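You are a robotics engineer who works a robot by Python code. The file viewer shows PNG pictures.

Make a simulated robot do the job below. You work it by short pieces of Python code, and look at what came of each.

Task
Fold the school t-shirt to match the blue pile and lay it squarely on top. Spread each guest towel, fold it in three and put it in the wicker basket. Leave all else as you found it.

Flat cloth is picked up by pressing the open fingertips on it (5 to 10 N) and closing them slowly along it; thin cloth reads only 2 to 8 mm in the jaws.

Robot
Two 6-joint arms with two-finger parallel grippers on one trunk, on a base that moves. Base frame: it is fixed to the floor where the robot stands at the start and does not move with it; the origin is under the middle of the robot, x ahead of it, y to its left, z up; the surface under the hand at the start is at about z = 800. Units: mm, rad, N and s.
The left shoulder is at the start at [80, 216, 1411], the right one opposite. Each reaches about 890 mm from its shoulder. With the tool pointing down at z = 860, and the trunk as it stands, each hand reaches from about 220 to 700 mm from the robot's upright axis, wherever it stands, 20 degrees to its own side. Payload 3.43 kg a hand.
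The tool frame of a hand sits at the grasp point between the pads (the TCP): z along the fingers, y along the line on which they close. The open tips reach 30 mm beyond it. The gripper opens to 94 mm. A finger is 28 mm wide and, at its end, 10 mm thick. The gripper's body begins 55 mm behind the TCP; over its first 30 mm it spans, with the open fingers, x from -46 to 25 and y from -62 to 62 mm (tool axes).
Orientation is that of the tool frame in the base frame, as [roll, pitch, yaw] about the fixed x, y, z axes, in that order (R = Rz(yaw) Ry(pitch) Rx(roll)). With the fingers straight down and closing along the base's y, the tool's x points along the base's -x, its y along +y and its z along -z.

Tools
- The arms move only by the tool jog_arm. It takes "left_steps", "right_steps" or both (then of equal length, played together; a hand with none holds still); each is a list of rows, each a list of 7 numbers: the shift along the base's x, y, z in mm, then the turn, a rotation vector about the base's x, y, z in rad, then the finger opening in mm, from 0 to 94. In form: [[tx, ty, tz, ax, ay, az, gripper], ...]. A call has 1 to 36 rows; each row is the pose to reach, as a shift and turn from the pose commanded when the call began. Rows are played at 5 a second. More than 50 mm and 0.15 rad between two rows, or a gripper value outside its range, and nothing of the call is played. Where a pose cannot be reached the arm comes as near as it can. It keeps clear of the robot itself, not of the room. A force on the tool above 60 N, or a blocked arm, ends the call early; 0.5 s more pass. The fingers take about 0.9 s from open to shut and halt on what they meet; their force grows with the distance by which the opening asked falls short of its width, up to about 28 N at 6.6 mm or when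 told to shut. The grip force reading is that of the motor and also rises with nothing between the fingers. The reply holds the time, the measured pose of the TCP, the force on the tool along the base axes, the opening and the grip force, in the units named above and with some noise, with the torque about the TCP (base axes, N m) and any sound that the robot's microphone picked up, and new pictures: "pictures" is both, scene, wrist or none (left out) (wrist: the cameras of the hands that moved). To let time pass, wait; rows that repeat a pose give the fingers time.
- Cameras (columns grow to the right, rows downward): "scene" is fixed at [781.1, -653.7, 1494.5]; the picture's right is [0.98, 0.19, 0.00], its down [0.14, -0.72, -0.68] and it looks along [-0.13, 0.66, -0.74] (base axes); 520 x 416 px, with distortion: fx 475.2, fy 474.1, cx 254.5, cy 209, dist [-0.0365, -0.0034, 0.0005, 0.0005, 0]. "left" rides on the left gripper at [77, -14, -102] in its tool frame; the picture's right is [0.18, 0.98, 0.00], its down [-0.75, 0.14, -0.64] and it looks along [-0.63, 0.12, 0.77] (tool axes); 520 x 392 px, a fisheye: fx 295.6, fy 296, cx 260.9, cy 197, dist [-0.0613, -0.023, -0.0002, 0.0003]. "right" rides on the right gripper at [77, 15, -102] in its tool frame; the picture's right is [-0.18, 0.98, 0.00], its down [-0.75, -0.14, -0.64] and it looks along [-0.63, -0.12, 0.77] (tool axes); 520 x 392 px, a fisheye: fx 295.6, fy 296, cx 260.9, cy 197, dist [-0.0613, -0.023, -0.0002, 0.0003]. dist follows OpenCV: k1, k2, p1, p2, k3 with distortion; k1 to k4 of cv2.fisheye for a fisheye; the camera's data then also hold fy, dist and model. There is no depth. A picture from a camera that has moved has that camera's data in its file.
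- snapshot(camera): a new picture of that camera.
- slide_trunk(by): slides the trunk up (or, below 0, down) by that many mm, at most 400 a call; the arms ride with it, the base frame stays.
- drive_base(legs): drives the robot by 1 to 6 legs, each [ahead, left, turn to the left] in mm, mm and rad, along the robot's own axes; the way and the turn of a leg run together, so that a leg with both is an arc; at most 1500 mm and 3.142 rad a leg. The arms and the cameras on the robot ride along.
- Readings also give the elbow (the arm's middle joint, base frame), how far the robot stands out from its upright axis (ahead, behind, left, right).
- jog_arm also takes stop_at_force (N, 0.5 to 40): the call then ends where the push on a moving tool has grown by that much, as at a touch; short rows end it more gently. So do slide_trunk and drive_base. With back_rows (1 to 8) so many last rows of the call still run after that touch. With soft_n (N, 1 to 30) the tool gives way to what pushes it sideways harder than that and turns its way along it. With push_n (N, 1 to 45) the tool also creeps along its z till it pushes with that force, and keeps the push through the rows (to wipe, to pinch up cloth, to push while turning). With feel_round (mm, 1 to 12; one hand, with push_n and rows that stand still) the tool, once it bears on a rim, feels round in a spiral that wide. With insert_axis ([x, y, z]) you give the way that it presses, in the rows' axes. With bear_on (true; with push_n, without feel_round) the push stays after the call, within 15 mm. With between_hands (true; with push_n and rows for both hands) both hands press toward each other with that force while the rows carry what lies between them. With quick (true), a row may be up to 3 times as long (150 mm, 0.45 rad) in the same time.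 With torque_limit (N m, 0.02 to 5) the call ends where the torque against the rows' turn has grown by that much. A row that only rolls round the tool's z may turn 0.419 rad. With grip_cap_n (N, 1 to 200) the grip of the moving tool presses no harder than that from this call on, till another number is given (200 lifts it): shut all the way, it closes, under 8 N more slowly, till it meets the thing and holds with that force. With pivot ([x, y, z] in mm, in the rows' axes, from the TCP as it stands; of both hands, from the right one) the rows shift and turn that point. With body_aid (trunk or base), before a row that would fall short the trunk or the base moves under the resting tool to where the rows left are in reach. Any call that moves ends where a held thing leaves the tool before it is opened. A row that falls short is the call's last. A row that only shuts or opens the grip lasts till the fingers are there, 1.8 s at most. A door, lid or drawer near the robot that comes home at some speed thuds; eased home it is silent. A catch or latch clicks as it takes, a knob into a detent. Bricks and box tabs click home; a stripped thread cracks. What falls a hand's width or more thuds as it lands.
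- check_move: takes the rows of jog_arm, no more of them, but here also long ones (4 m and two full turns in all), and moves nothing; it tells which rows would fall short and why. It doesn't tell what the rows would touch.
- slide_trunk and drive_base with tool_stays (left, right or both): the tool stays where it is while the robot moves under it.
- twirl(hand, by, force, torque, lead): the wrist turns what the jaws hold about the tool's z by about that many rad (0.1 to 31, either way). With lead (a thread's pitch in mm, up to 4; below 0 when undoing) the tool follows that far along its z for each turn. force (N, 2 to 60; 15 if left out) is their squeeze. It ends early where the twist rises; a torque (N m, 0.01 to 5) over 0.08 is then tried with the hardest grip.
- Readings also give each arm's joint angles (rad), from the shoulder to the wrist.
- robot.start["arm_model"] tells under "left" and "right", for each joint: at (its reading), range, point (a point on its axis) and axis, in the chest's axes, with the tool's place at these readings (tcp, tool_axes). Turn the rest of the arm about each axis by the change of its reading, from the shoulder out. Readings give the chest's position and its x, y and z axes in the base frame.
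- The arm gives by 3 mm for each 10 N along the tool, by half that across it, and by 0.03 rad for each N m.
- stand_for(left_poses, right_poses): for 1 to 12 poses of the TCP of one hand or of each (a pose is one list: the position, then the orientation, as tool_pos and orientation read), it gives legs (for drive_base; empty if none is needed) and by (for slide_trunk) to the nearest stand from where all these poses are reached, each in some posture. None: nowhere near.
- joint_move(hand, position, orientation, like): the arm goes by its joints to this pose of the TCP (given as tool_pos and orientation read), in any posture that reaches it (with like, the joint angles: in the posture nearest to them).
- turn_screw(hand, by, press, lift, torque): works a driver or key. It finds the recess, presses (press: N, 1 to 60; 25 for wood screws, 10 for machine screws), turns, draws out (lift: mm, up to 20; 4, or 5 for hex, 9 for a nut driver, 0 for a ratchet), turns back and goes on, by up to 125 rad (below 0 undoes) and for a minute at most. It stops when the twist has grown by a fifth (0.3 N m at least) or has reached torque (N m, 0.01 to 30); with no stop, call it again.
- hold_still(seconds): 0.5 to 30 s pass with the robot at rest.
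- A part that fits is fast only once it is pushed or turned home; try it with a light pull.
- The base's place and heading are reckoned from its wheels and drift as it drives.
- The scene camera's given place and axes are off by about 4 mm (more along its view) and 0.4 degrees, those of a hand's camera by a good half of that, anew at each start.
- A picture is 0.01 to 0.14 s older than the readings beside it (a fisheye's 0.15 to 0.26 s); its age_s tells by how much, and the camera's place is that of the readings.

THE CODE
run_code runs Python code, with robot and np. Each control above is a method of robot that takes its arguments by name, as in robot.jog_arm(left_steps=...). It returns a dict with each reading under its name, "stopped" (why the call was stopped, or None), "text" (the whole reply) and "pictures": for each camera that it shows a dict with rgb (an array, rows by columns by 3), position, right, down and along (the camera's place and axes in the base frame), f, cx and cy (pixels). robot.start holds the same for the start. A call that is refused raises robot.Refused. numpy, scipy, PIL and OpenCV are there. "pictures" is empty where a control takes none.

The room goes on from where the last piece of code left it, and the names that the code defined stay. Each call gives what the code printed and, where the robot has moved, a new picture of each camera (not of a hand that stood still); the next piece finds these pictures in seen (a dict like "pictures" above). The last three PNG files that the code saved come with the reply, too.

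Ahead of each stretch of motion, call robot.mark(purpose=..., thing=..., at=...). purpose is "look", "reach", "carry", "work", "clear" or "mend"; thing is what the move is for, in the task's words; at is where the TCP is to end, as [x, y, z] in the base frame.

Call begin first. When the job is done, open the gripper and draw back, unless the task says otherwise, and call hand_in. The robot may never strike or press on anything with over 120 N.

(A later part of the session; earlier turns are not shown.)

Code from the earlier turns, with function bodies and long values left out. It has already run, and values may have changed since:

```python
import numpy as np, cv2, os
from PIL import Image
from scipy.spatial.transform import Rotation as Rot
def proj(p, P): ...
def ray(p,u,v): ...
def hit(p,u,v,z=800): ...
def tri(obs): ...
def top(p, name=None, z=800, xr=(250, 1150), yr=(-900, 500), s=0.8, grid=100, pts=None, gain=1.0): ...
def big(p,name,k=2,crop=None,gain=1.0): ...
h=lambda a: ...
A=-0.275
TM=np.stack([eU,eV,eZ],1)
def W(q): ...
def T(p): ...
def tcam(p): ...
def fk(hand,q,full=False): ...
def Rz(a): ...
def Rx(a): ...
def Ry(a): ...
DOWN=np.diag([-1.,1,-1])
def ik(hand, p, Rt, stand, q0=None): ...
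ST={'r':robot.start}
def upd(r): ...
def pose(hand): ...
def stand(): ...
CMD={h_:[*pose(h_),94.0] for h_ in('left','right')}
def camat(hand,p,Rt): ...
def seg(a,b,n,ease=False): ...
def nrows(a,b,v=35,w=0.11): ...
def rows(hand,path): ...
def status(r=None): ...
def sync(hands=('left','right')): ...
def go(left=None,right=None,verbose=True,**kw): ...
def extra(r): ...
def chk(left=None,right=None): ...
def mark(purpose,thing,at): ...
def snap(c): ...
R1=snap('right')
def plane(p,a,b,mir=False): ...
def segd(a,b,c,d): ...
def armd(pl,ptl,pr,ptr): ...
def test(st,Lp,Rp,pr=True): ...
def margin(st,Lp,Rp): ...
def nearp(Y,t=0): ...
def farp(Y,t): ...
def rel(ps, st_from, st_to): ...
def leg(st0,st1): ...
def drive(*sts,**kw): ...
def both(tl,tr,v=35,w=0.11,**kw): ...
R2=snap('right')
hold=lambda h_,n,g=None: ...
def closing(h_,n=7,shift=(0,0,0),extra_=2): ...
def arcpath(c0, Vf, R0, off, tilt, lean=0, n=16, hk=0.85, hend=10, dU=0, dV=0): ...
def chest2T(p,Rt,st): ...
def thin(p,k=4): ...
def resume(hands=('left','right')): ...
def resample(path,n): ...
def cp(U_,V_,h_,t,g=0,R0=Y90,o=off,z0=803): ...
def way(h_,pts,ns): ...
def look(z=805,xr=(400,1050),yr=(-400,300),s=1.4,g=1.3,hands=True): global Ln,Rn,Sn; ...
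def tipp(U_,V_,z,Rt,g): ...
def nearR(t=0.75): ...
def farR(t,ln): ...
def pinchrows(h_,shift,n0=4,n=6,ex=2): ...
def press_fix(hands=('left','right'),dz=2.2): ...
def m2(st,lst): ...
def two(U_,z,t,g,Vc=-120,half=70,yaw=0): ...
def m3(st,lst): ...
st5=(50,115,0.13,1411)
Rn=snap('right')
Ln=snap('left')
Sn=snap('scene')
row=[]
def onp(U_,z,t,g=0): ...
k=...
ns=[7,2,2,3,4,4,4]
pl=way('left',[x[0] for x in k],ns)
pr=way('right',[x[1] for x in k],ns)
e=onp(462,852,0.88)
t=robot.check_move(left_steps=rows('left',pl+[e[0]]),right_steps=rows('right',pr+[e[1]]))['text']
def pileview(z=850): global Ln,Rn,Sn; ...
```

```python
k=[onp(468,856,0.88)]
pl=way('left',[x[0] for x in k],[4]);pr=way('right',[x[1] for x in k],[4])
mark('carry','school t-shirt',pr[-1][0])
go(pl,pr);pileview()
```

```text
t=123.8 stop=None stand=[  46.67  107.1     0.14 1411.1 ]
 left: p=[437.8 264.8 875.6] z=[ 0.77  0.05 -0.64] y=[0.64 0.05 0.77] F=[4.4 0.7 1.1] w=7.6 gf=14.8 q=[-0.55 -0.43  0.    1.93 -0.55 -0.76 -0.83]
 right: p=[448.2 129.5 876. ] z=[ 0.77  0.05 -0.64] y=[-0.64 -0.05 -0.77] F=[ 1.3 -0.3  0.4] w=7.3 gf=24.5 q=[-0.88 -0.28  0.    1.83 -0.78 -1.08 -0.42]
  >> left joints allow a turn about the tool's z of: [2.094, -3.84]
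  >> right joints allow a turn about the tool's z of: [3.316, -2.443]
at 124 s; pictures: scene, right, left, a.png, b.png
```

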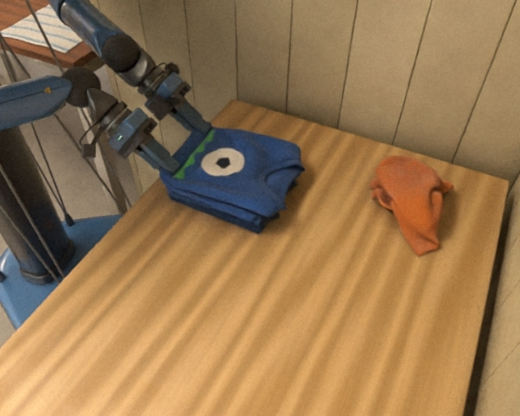

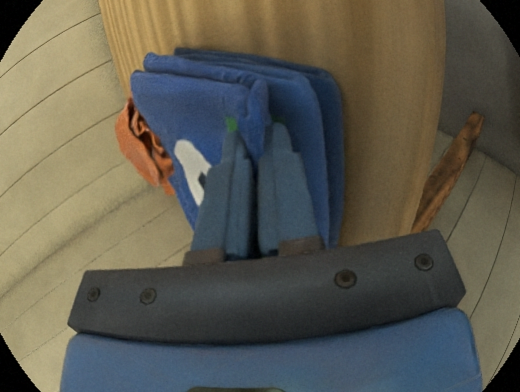

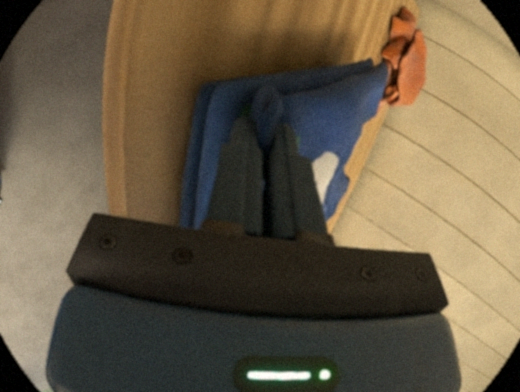

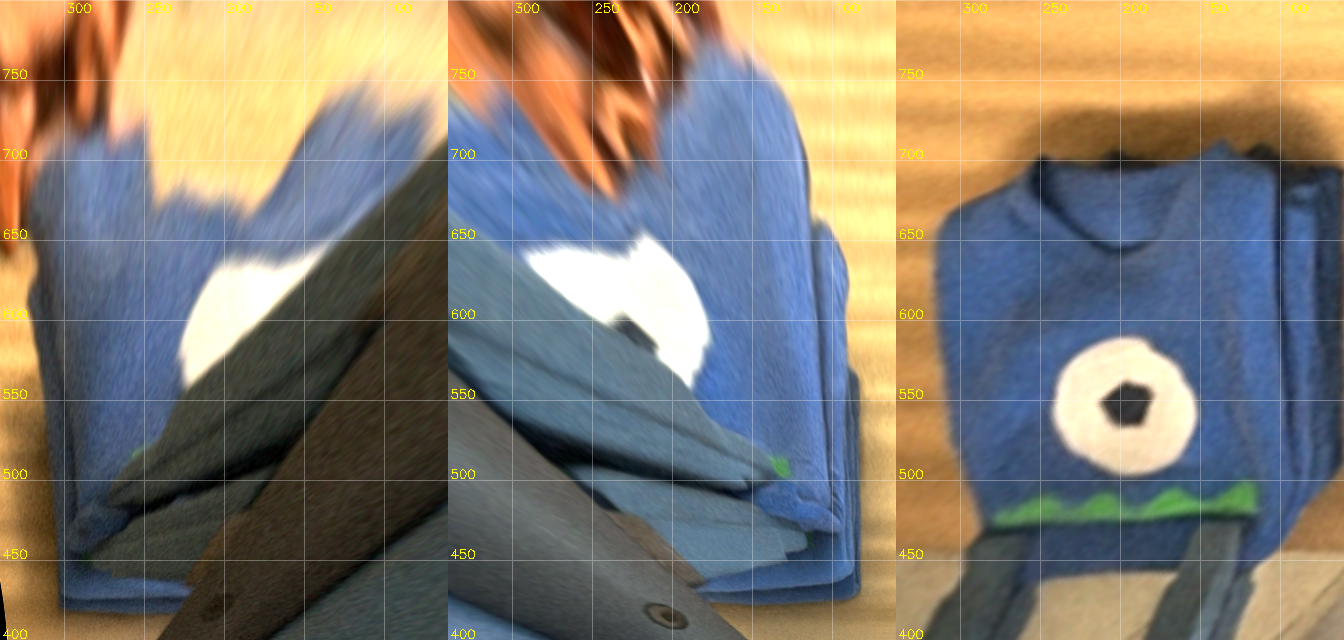

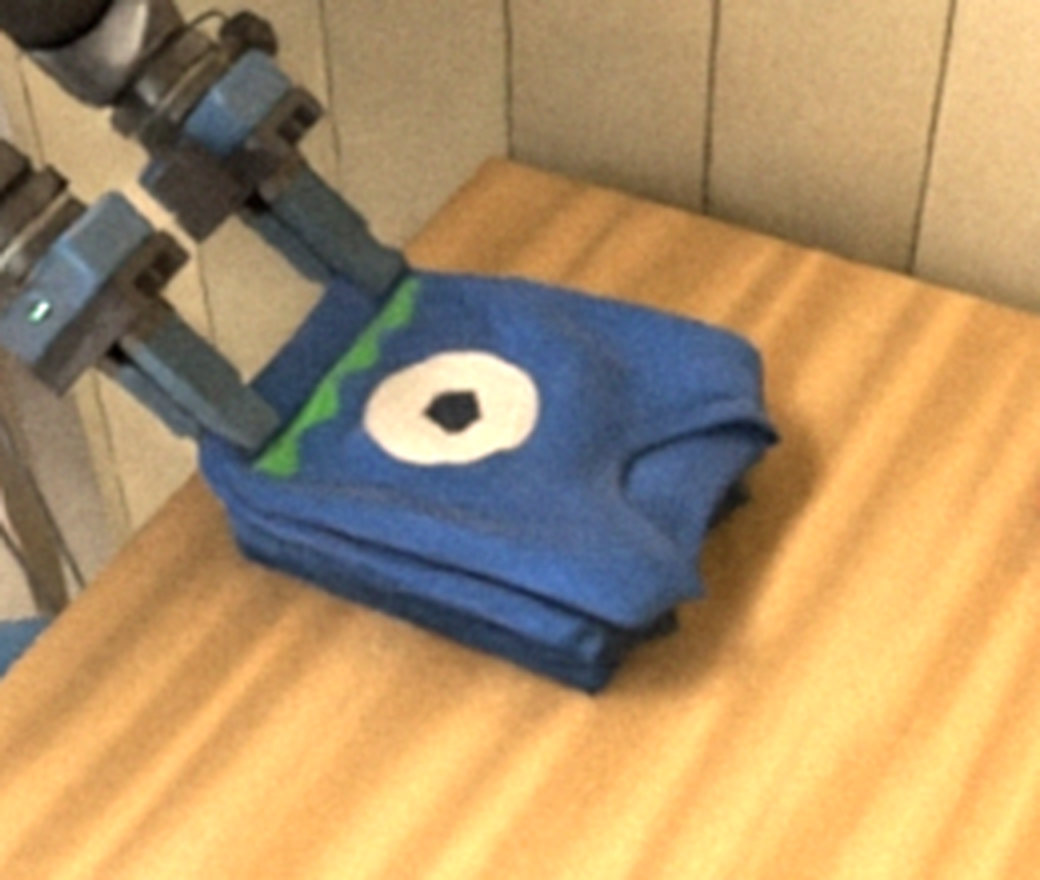

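```python
def along(ps,dx=0,dy=0,dz=0,g=None,w=(0,0,0)):
    return [ps[0]+ps[1]@np.array([dx,dy,dz],float)+np.array(w,float),ps[1],ps[2] if g is None else g]
def relrows(h_):
    a=CMD[h_];sy=np.sign(a[1][2,1])
    b=along(a,dy=sy*7,g=30);c=along(b,dz=-22,w=(-22,0,-2));d=[c[0]+np.array([0,0,75.]),Ry(0.35)@c[1],40]
    return way(h_,[b,c,d],[3,3,4])
pl=relrows('left');pr=relrows('right')
print(margin(stand(),pl,pr));t=robot.check_move(left_steps=rows('left',pl),right_steps=rows('right',pr))['text'];print(t)
if t.startswith('every'):
    mark('clear','school t-shirt',pr[-1][0])
    go(pl,pr);pileview()
```

```text
(5.5, 136, np.float64(0.85), np.float64(1.82))
every row is in reach
t=127.2 stop=None stand=[  46.67  107.1     0.14 1411.1 ]
 left: p=[404.  263.7 967.9] z=[ 0.5   0.05 -0.86] y=[0.86 0.05 0.51] F=[2.4 1.3 0.1] w=40.6 gf=0.1 q=[-0.52 -0.35  0.    2.31 -0.24 -1.49 -1.16]
 right: p=[413.6 128.1 967.7] z=[ 0.5   0.05 -0.86] y=[-0.86 -0.05 -0.51] F=[ 0.2  0.2 -0.7] w=40.4 gf=0.1 q=[-0.81 -0.22  0.    2.21 -0.39 -1.61 -0.78]
  >> left joints allow a turn about the tool's z of: [1.745, -4.014]
  >> right joints allow a turn about the tool's z of: [3.665, -2.094]
at 127 s; pictures: scene, right, left, a.png, b.png
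```

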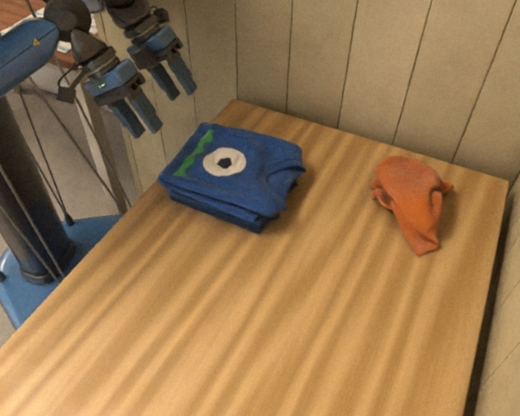

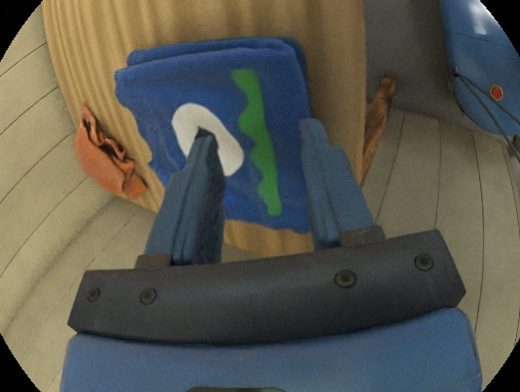

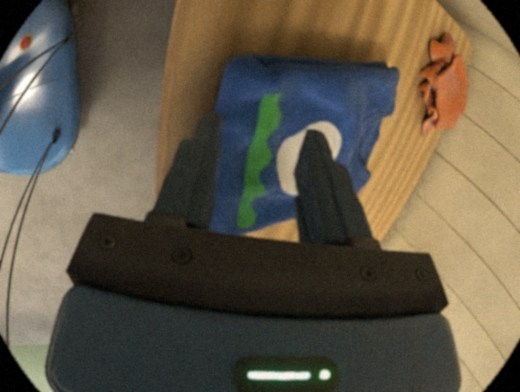

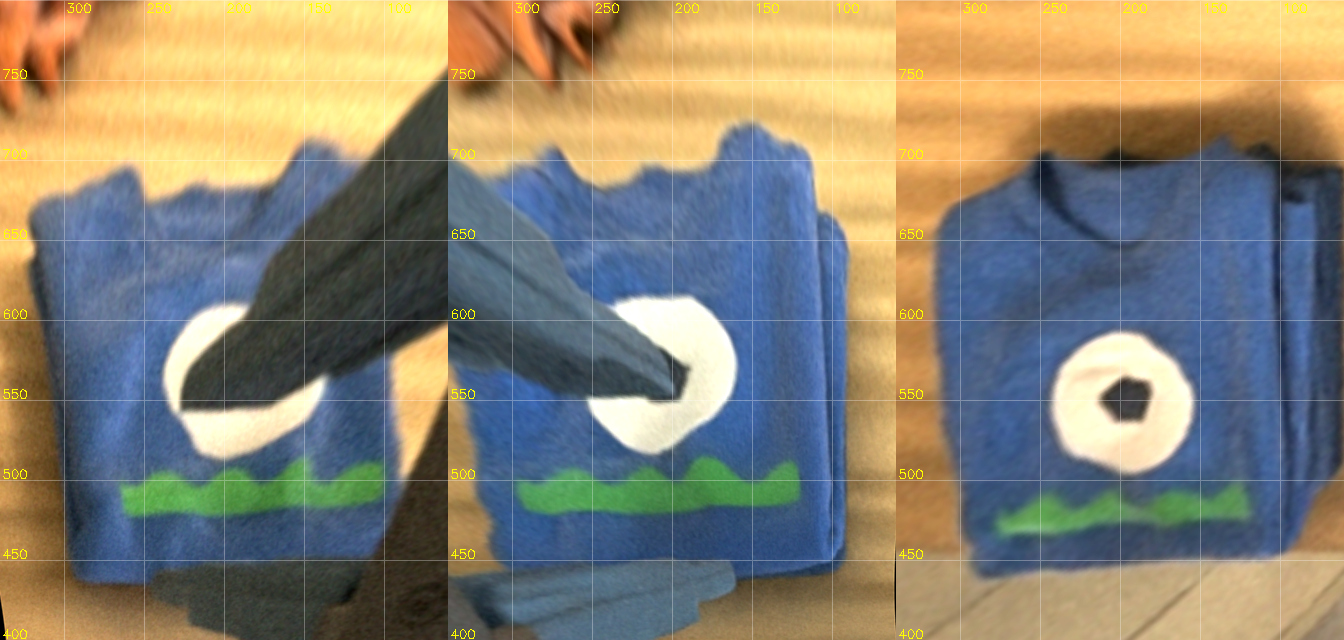

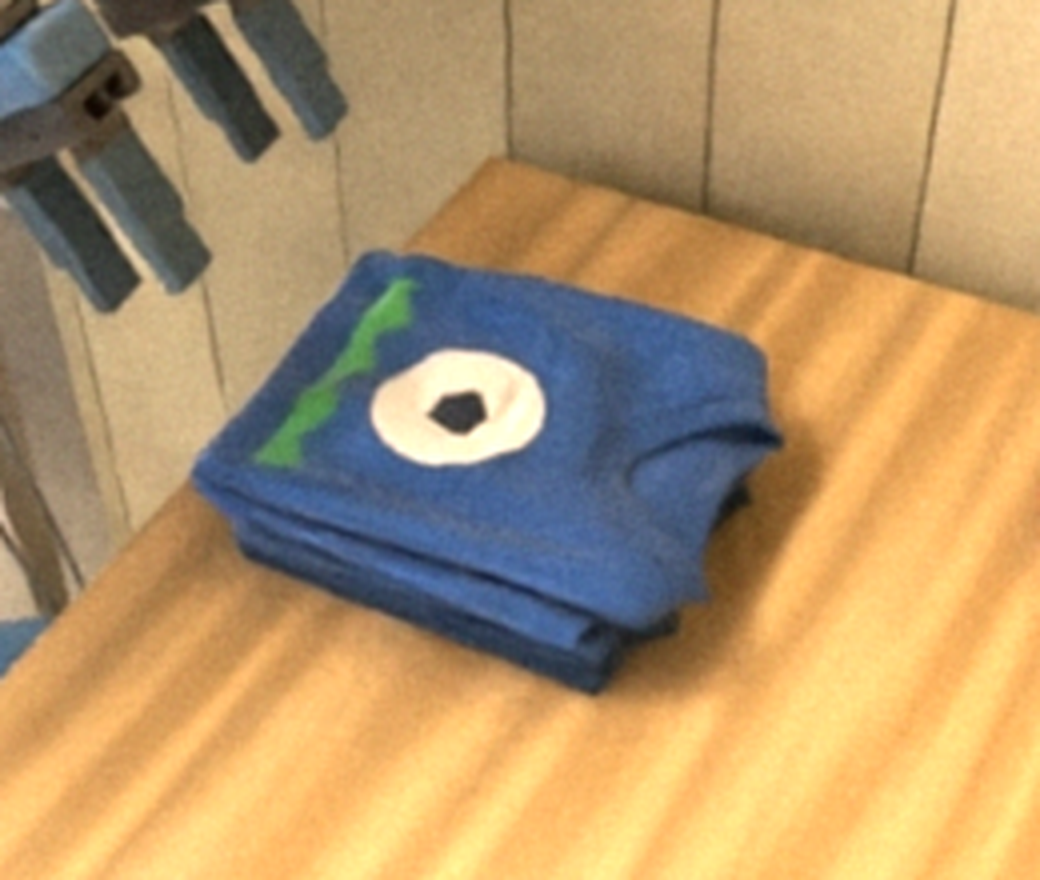

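```python
print('near L',tri([(Sn,202,124),(Ln,229,59)]));print('near R',tri([(Sn,159.5,178),(Rn,301,56)]));print('sh R',tri([(Sn,270,216),(Rn,116,73)]));print('sh L',tri([(Sn,300,148),(Ln,397,69)]))
acc=np.mean([snap('scene')['rgb'].astype(float) for _ in range(10)],0);Sa=dict(Sn);Sa['rgb']=acc.astype(np.uint8)
big(Sa,'a.png',8,(360,145,465,265),1.15)
acc=np.mean([snap('right')['rgb'].astype(float) for _ in range(6)],0);Ra=dict(Rn);Ra['rgb']=acc.astype(np.uint8)
big(Ra,'b.png',8,(60,90,165,210),1.3)
big(R1,'c.png',6,(160,90,305,270),1.2)
```

```text
near L (array([440.4908172 , 289.89464314, 845.36926673]), [0.9257926935308003, 0.9257926935306516])
near R (array([448.84705587, 110.32396664, 836.54037531]), [0.8254812803627269, 0.8254812803627133])
sh R (array([694.77044632, 112.25438628, 849.92444934]), [4.424706833496306, 4.424706833496263])
sh L (array([667.21724416, 317.15003939, 845.49693102]), [4.075996556518378, 4.075996556518403])
at 127 s; pictures: a.png, b.png, c.png
```

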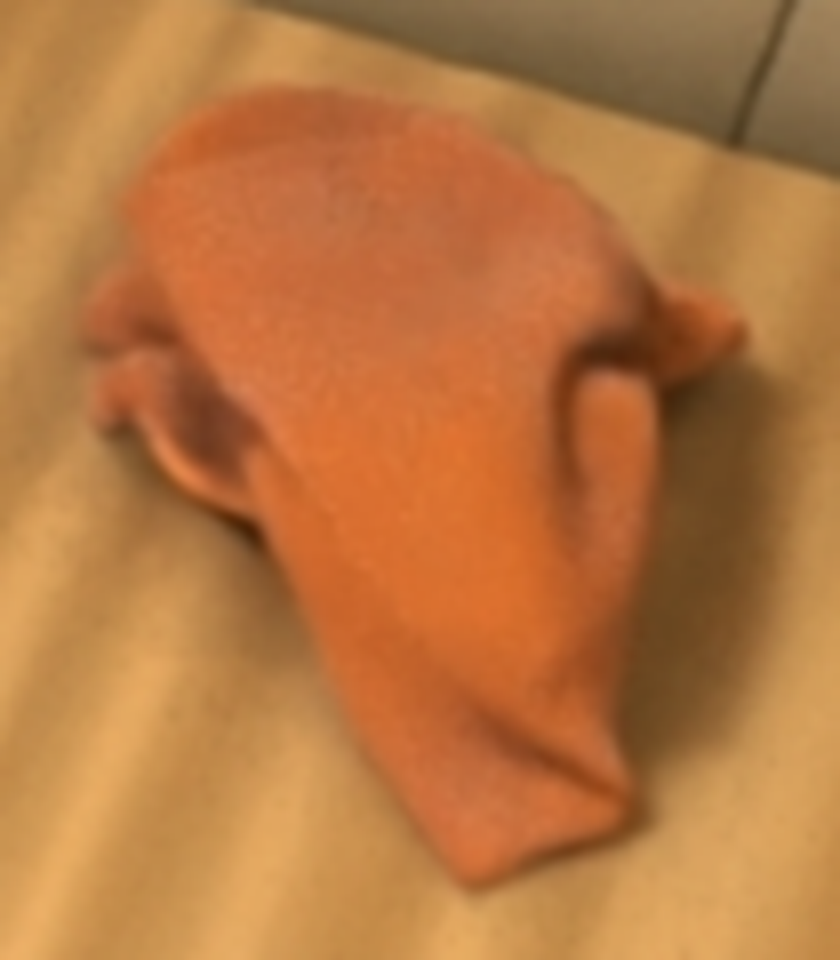

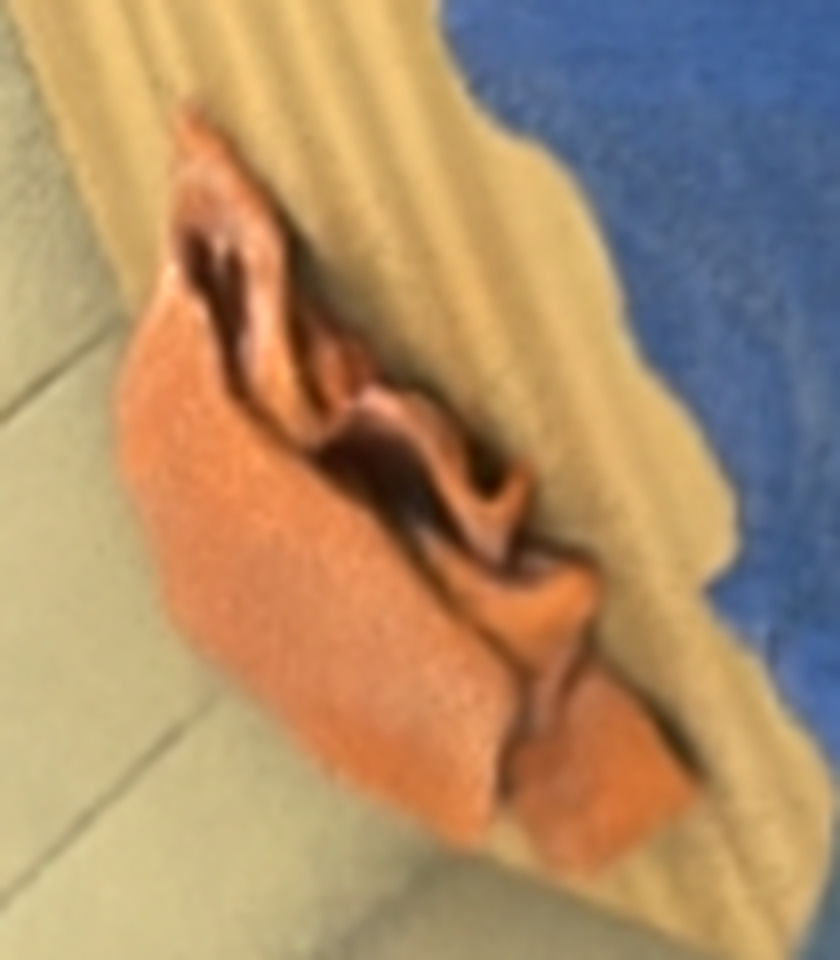

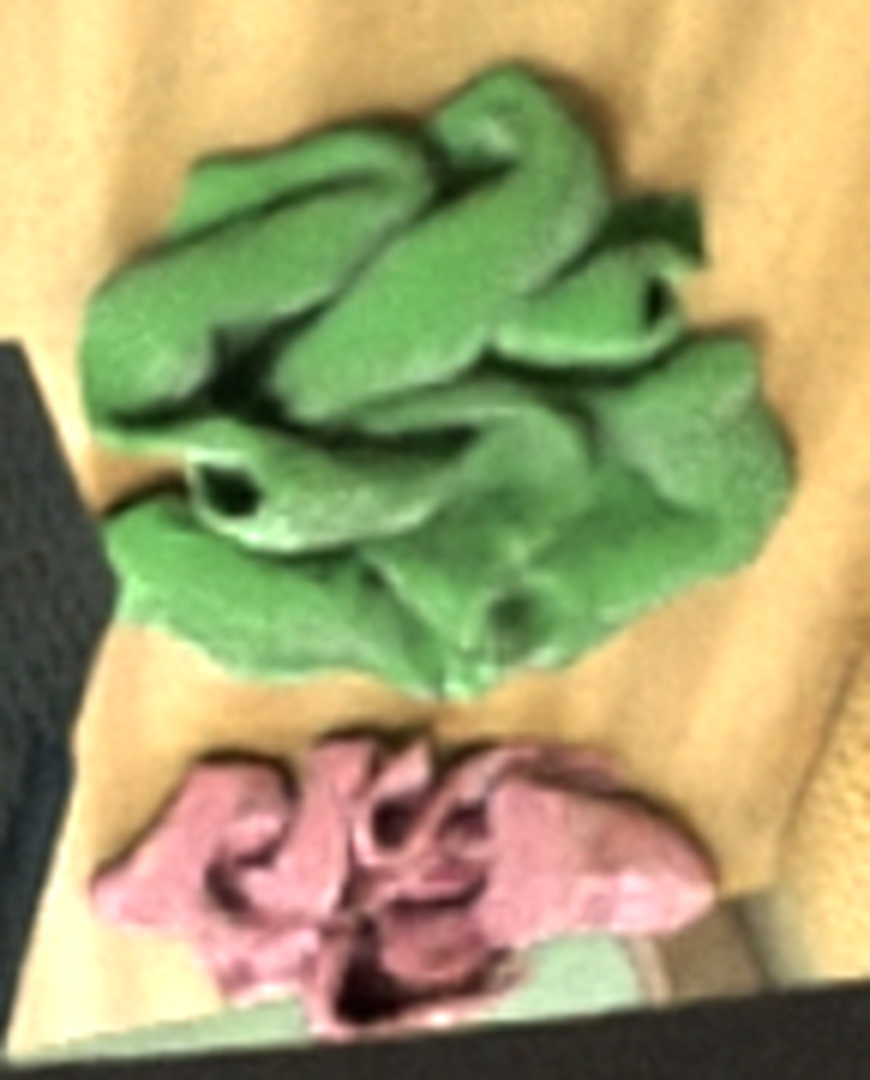

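```python
st6=(192,20,-0.6,1411)
tl=tipp(890,245,985,Ry(-0.25)@DOWN,36)
print(ik('left',tl[0],tl[1],st6)[:2]);g_=tipp(950,205,803,Rz(-0.9)@DOWN,36);print(ik('left',g_[0],g_[1],st6)[:2])
top(camat('left',tl[0],tl[1]),'a.png',xr=(600,1150),yr=(-100,550),s=0.8)
for st in[(192,20,-0.6,1411),(195,60,-0.8,1411),(195,60,-0.8,1340),(195,80,-1.0,1340),(195,40,-1.0,1300)]:
    print(st,ik('left',g_[0],g_[1],st)[:2])
```

```text
(array([ 0.80072095,  0.37564605,  0.        ,  1.71287061,  0.05093012, -1.84316747, -0.18092334]), 1.7086454355487402e-13)
(array([ 0.6909502 ,  0.85296267,  0.        ,  0.3       , -0.00025361, -1.15249186, -0.99085309]), 0.20316412126663586)
(192, 20, -0.6, 1411) (array([ 0.6909502 ,  0.85296267,  0.        ,  0.3       , -0.00025361, -1.15249186, -0.99085309]), 0.20316412126663586)
(195, 60, -0.8, 1411) (array([ 0.8950438 ,  0.63479208,  0.        ,  0.72275163, -0.00029555, -1.35769106, -0.99497203]), 4.1711460089865793e-13)
(195, 60, -0.8, 1340) (array([ 0.89501467,  0.57470741,  0.        ,  1.05520328, -0.00030286, -1.63005804, -0.99499976]), 4.660872186046118e-13)
(195, 80, -1.0, 1340) (array([ 1.14142832,  0.5338426 ,  0.        ,  1.12460598, -0.00034342, -1.65853319, -1.04142292]), 8.801822905696352e-13)
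(195, 40, -1.0, 1300) (array([ 1.21440568,  0.56117589,  0.        ,  1.203653  , -0.00036047, -1.76489331, -1.11442956]), 1.7547148739727472e-12)
at 127 s; pictures: a.png
```

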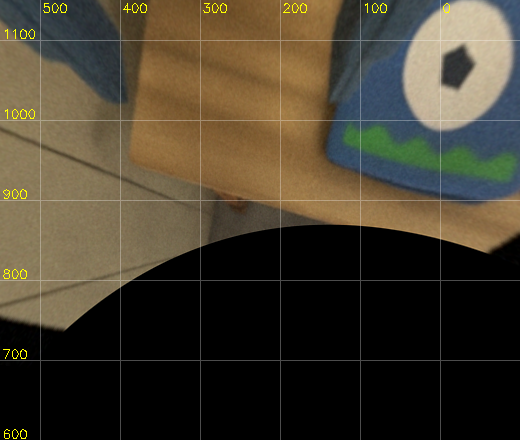

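```python
st6=(192,50,-0.8,1411)
mark('reach','guest towel (orange)',(825,255,985))
drive(st6)
tl=tipp(830,262,950,Ry(-0.08)@Rz(-0.25)@DOWN,36)
pl=seg(CMD['left'],tl,nrows(CMD['left'],tl),True)
t=robot.check_move(left_steps=rows('left',pl))['text'];print(t)
def avg(c,n=5):
    ps=[snap(c) for _ in range(n)];q=dict(ps[-1]);q['rgb']=np.mean([p['rgb'].astype(float) for p in ps],0).astype(np.uint8);return q
if t.startswith('every'):
    go(left=pl);Ln=avg('left');Sn=avg('scene');big(Ln,'a.png',2.4,None,1.2)
    row=[]
    for c in(Ln,Sn):
        top(c,'b.png',z=805,xr=(760,1090),yr=(130,470),s=2,grid=50,gain=1.2);row.append(np.array(Image.open('b.png')))
    Image.fromarray(np.hstack(row)).save('b.png')
```

```text
t=130.0 stop=None stand=[ 195.85   55.26   -0.79 1411.1 ]
 left: p=[ 532.  -137.4  968.1] z=[ 0.35 -0.37 -0.86] y=[ 0.56 -0.66  0.51] F=[ 2.  -1.4  0.1] w=40.6 gf=0.1 q=[-0.52 -0.35  0.    2.31 -0.24 -1.49 -1.16]
 right: p=[ 430.3 -227.2  968.3] z=[ 0.34 -0.37 -0.86] y=[-0.56  0.66 -0.51] F=[-0.8 -0.8 -1.2] w=40.4 gf=0.0 q=[-0.81 -0.22  0.    2.21 -0.39 -1.61 -0.78]
every row is in reach
t=134.4 stop=None stand=[ 196.03   55.     -0.79 1411.1 ]
 left: p=[828.7 262.  979. ] z=[ 0.08 -0.   -1.  ] y=[0.25 0.97 0.02] F=[-0.7 -2.3  0.9] w=37.6 gf=0.1 q=[ 1.06  0.25  0.    1.8   0.03 -1.98 -0.52]
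 right: p=[ 431.  -227.7  968.1] z=[ 0.34 -0.37 -0.86] y=[-0.56  0.66 -0.51] F=[-1.  -0.4 -0.3] w=40.4 gf=0.1 q=[-0.81 -0.22  0.    2.21 -0.39 -1.61 -0.78]
  >> left joints allow a turn about the tool's z of: [2.443, -3.491]
at 134 s; pictures: scene, right, left, a.png, b.png
```

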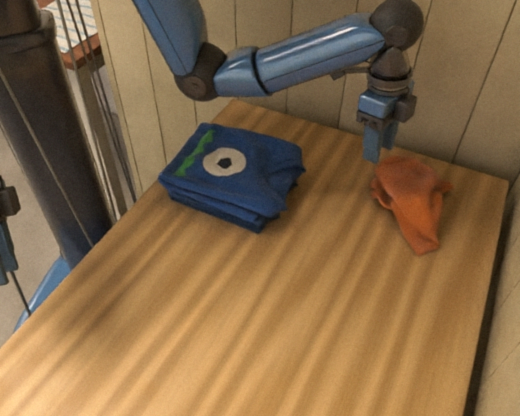

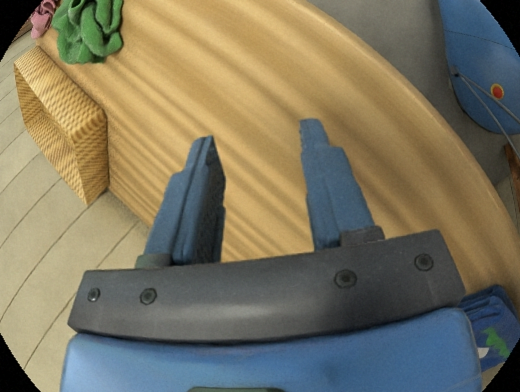

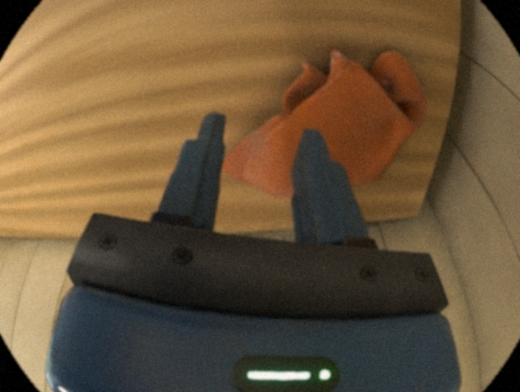

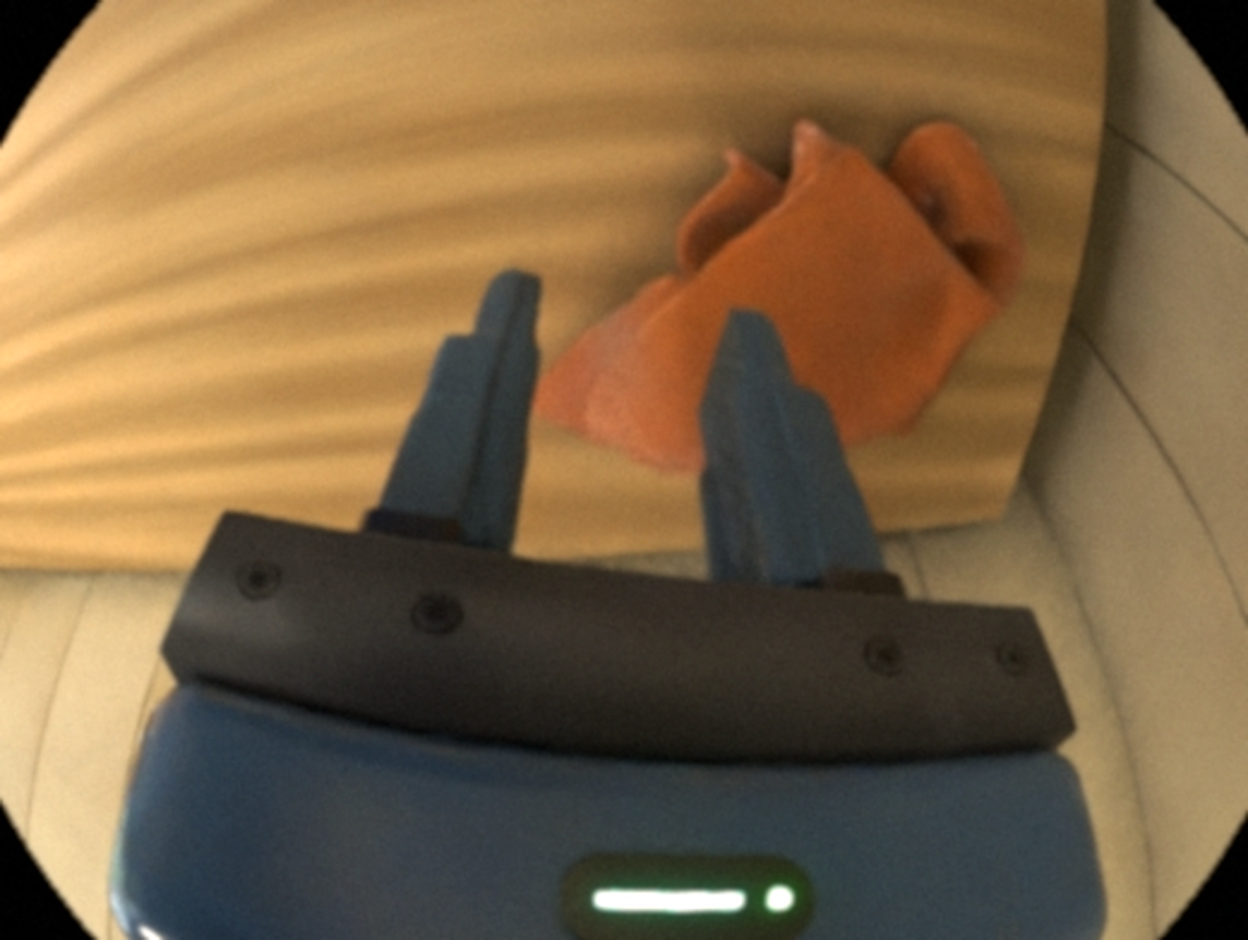

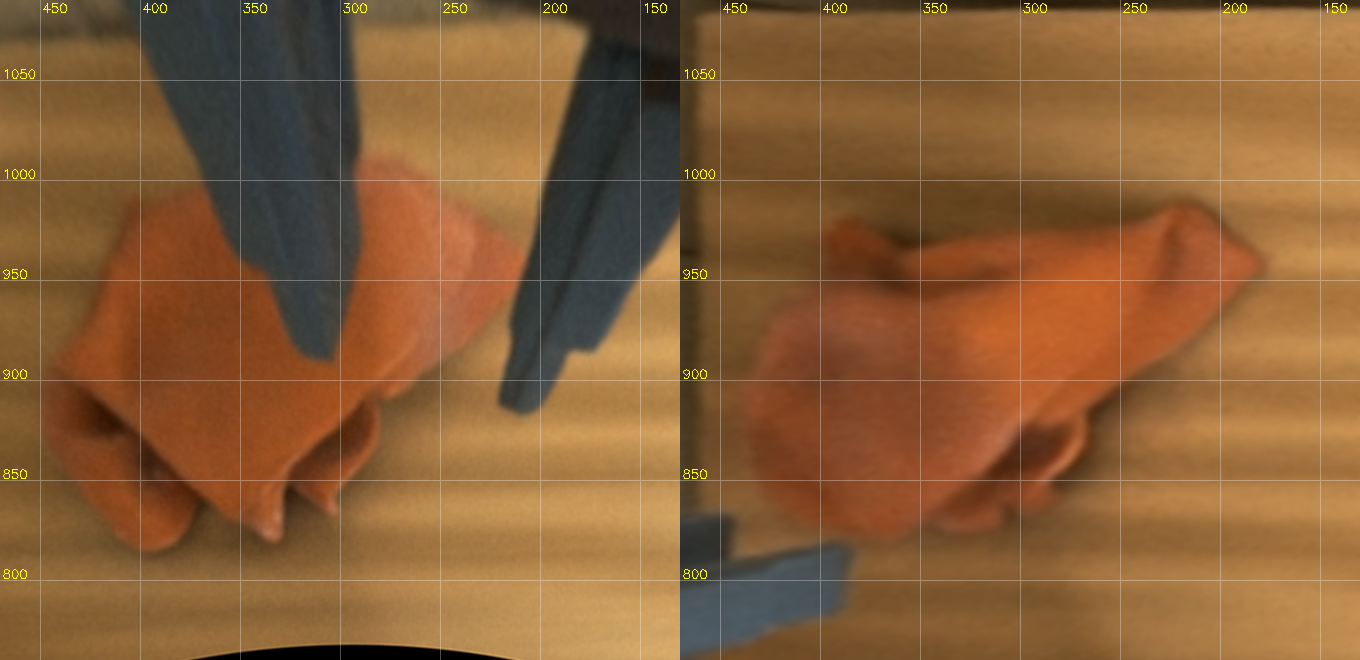

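```python
Rn=avg('right',8)
big(Rn,'a.png',8,(25,0,140,80),1.2)
big(R2,'b.png',6,(135,165,320,275),1.4)
big(Ln,'c.png',5,(210,35,440,210),1.4)
print('far-left table corner by left cam',hit(Ln,419,215,800))
print('right tip',tri([(Ln,222.5,170),(Sn,419.5,255)]))
print('top corner',tri([(Ln,336,51),(Sn,371,186)]))
```

```text
far-left table corner by left cam [1071.60951607  500.88157879  800.        ]
right tip (array([967.56252885, 201.53820814, 787.90373284]), [6.886723594006588, 6.886723594006377])
top corner (array([826.05167729, 339.53722553, 780.39064247]), [1.4157345567219262, 1.4157345567219688])
at 134 s; pictures: a.png, b.png, c.png
```

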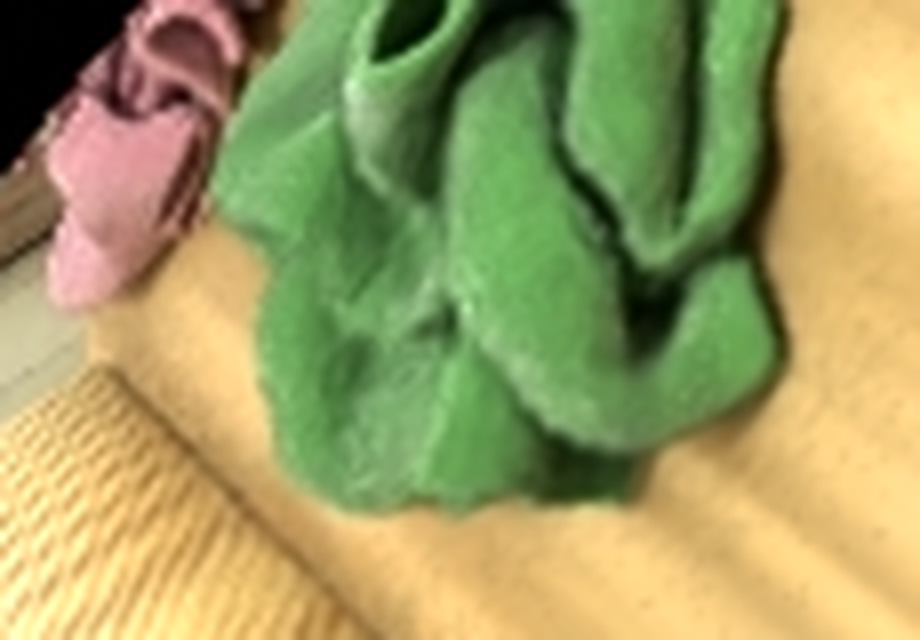

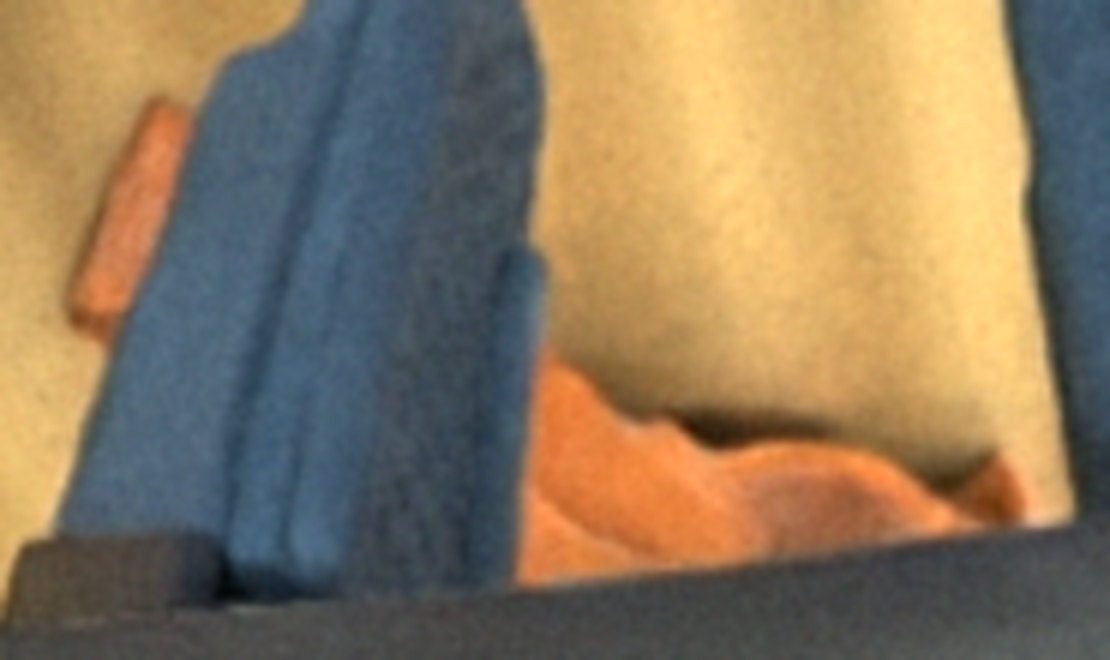

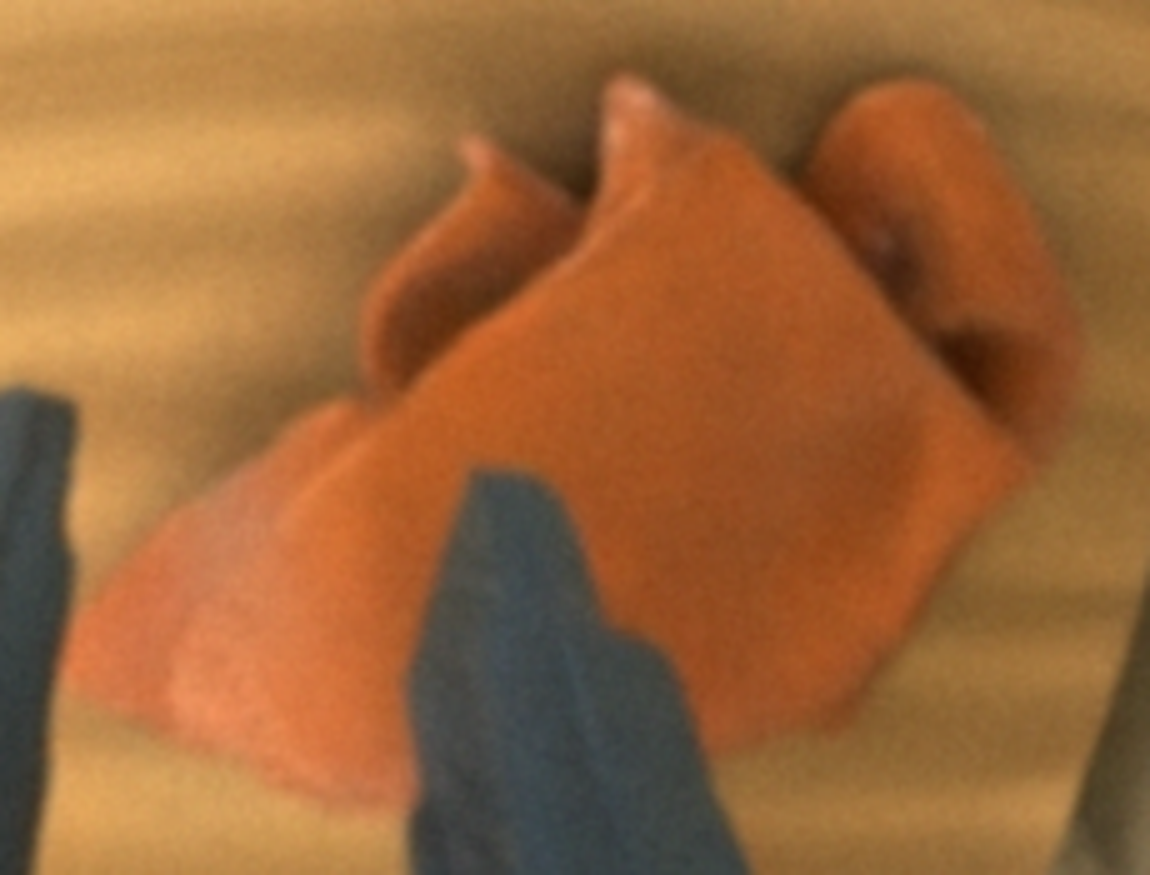

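```python
CORR=np.zeros(3)  # rotation, shift U, shift V : told -> true table frame
def Td(v): return Rz(CORR[0])@T(v)
def Tp(p): return Td(p)+np.array([CORR[1],CORR[2],0])
def Wd(v): return W(Rz(-CORR[0])@np.asarray(v,float))
def pose(hand):
    r=ST['r'];return Tp(r[hand+'_tool_pos']),Rz(CORR[0])@TM.T@Rot.from_euler('xyz',r[hand+'_orientation']).as_matrix()
def stand():
    r=ST['r'];x,y,hd=r['robot x, y, heading'];q=Tp([x,y,0]);return (float(q[0]),float(q[1]),float(hd-A+CORR[0]),r['chest position'][2])
def rows(hand,path):
    p0,R0,_=CMD[hand]
    return [[*map(float,Wd(np.asarray(p)-p0)),*map(float,Wd(Rot.from_matrix(Rt@R0.T).as_rotvec())),float(np.clip(g,0,94))] for p,Rt,g in path]
def mark(purpose,thing,at): robot.mark(purpose=purpose,thing=thing,at=[float(x) for x in Wd(np.asarray(at,float)-np.array([CORR[1],CORR[2],0]))])
def snap(c):
    p=robot.snapshot(camera=c)['pictures'][c]
    if c=='scene': return tcam(p)
    q=dict(p);q['position']=Tp(p['position'])
    for k in('right','down','along'):q[k]=Td(p[k])
    return q
def recorr(d,about,shift):
    # true = Rz(d)(cur-about)+about+shift
    t=np.array([CORR[1],CORR[2],0]);ab=np.array([*about,0.])
    t=Rz(d)@(t-ab)+ab+np.array([*shift,0.]);CORR[:]=[CORR[0]+d,t[0],t[1]];sync()
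Rn=snap('right');Ln=snap('left')
top(Rn,'a.png',z=800,xr=(300,1150),yr=(-1000,300),s=0.9,grid=50)
top(Ln,'b.png',z=800,xr=(700,1150),yr=(-300,560),s=1.2,grid=50)
```

```text
at 134 s; pictures: a.png, b.png
```

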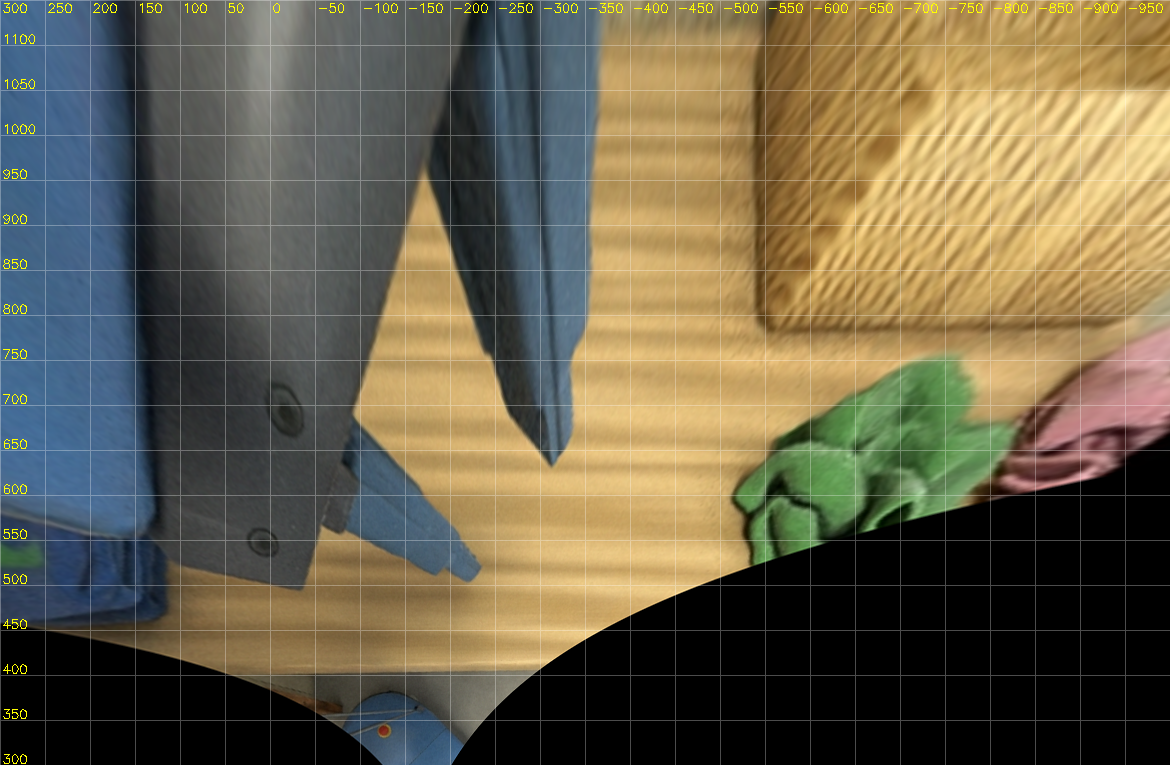

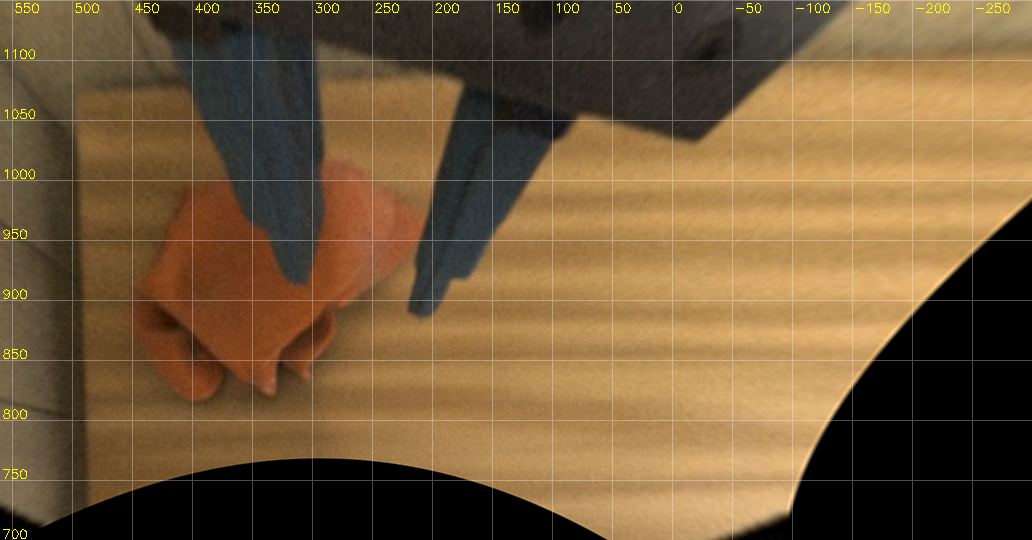

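```python
recorr(-0.028,(401,-50),(10,-10));print(stand())
st7=(150,-580,0.0,1411)
print(leg(stand(),st7))
mark('reach','guest towel (green)',(565,-730,990))
drive(st7)
tl=tipp(545,-500,950,Rz(-0.7)@Ry(-0.05)@DOWN,60);tr=tipp(560,-735,965,Ry(-0.12)@DOWN,94)
pl,pr=both(tl,tr);print(margin(stand(),pl,pr));t=robot.check_move(left_steps=rows('left',pl),right_steps=rows('right',pr))['text'];print(t)
```

```text
(209.05114309317187, 50.69544774438474, -0.8210000000000001, 1411.1)
[203.20411628735744, -619.1052509367017, 0.8210000000000001]
t=137.9 stop=None stand=[ 152.79 -588.36    0.01 1411.1 ]
 left: p=[449.   10.  980.1] z=[ 0.06  0.06 -1.  ] y=[-0.52  0.86  0.02] F=[-0.1 -0.8  0.6] w=37.6 gf=0.0 q=[ 1.06  0.25  0.    1.81  0.03 -1.98 -0.52]
 right: p=[ 520.5 -616.2  967.9] z=[ 0.51 -0.01 -0.86] y=[-0.86  0.06 -0.51] F=[ 0.5  0.9 -0.5] w=40.4 gf=0.2 q=[-0.81 -0.22  0.    2.21 -0.39 -1.61 -0.78]
(3.9, 339, np.float64(-0.0), np.float64(1.86))
left hand would fall short: row 3, 4, 5, 6, 7, 8, 9, 10, 11, 12, 13, 14, 15 (row 3: joint 5 at its end (1 is at the shoulder); short by 11.0 mm and 0.017 rad; the last pose is in reach with the trunk moved by 50.0 mm; with body_aid the robot looks for a place from which the rows are in reach)
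right hand would fall short: row 13, 14, 15 (row 13: joint 5 at its end (1 is at the shoulder); short by 4.0 mm and 0.052 rad; the last pose is in reach with the trunk moved by 50.0 mm; with body_aid the robot looks for a place from which the rows are in reach)
at 138 s; pictures: scene, right, left
```

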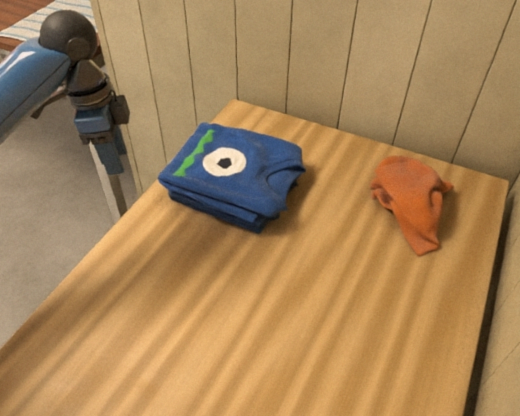

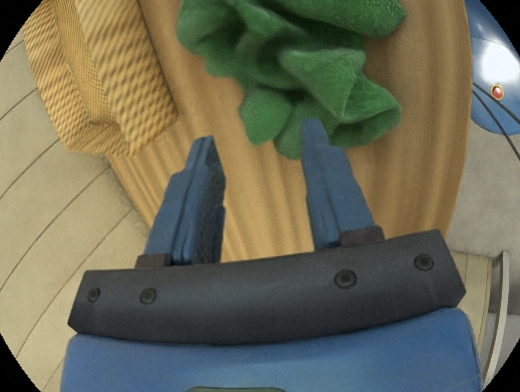

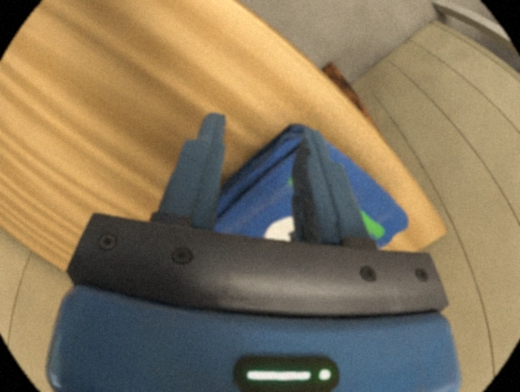

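```python
G0=avg('right')
tl=tipp(555,-490,925,Ry(-0.18)@Rz(-0.8)@DOWN,60);tr=tipp(545,-745,960,Ry(-0.2)@DOWN,94)
pl,pr=both(tl,tr);print(margin(stand(),pl,pr));t=robot.check_move(left_steps=rows('left',pl),right_steps=rows('right',pr))['text'];print(t)
if t.startswith('every'):
    go(pl,pr);G1=avg('right');G2=avg('left')
    big(G1,'a.png',2.6,(0,0,520,290),1.25);big(G2,'b.png',2.6,(0,0,520,290),1.25);big(G0,'c.png',4,(150,0,430,180),1.4)
```

```text
(0.0, 255, np.float64(0.01), np.float64(1.86))
every row is in reach
t=141.5 stop=None stand=[ 152.84 -588.96    0.01 1411.1 ]
 left: p=[ 548.8 -488.   953.9] z=[ 0.18 -0.   -0.98] y=[0.71 0.7  0.12] F=[ 1.5 -0.7  2.1] w=59.5 gf=0.1 q=[-0.4  -0.1   0.    2.13 -0.07 -1.87 -0.43]
 right: p=[ 538.2 -743.2  989.5] z=[ 0.2  -0.   -0.98] y=[-0.  1. -0.] F=[-0.1  0.5 -0.3] w=94.0 gf=0.0 q=[-0.22 -0.15  0.    2.3  -0.05 -1.96  0.2 ]
  >> left joints allow a turn about the tool's z of: [2.443, -3.316]
  >> right joints allow a turn about the tool's z of: [2.793, -3.142]
at 141 s; pictures: scene, right, left, a.png, b.png, c.png
```

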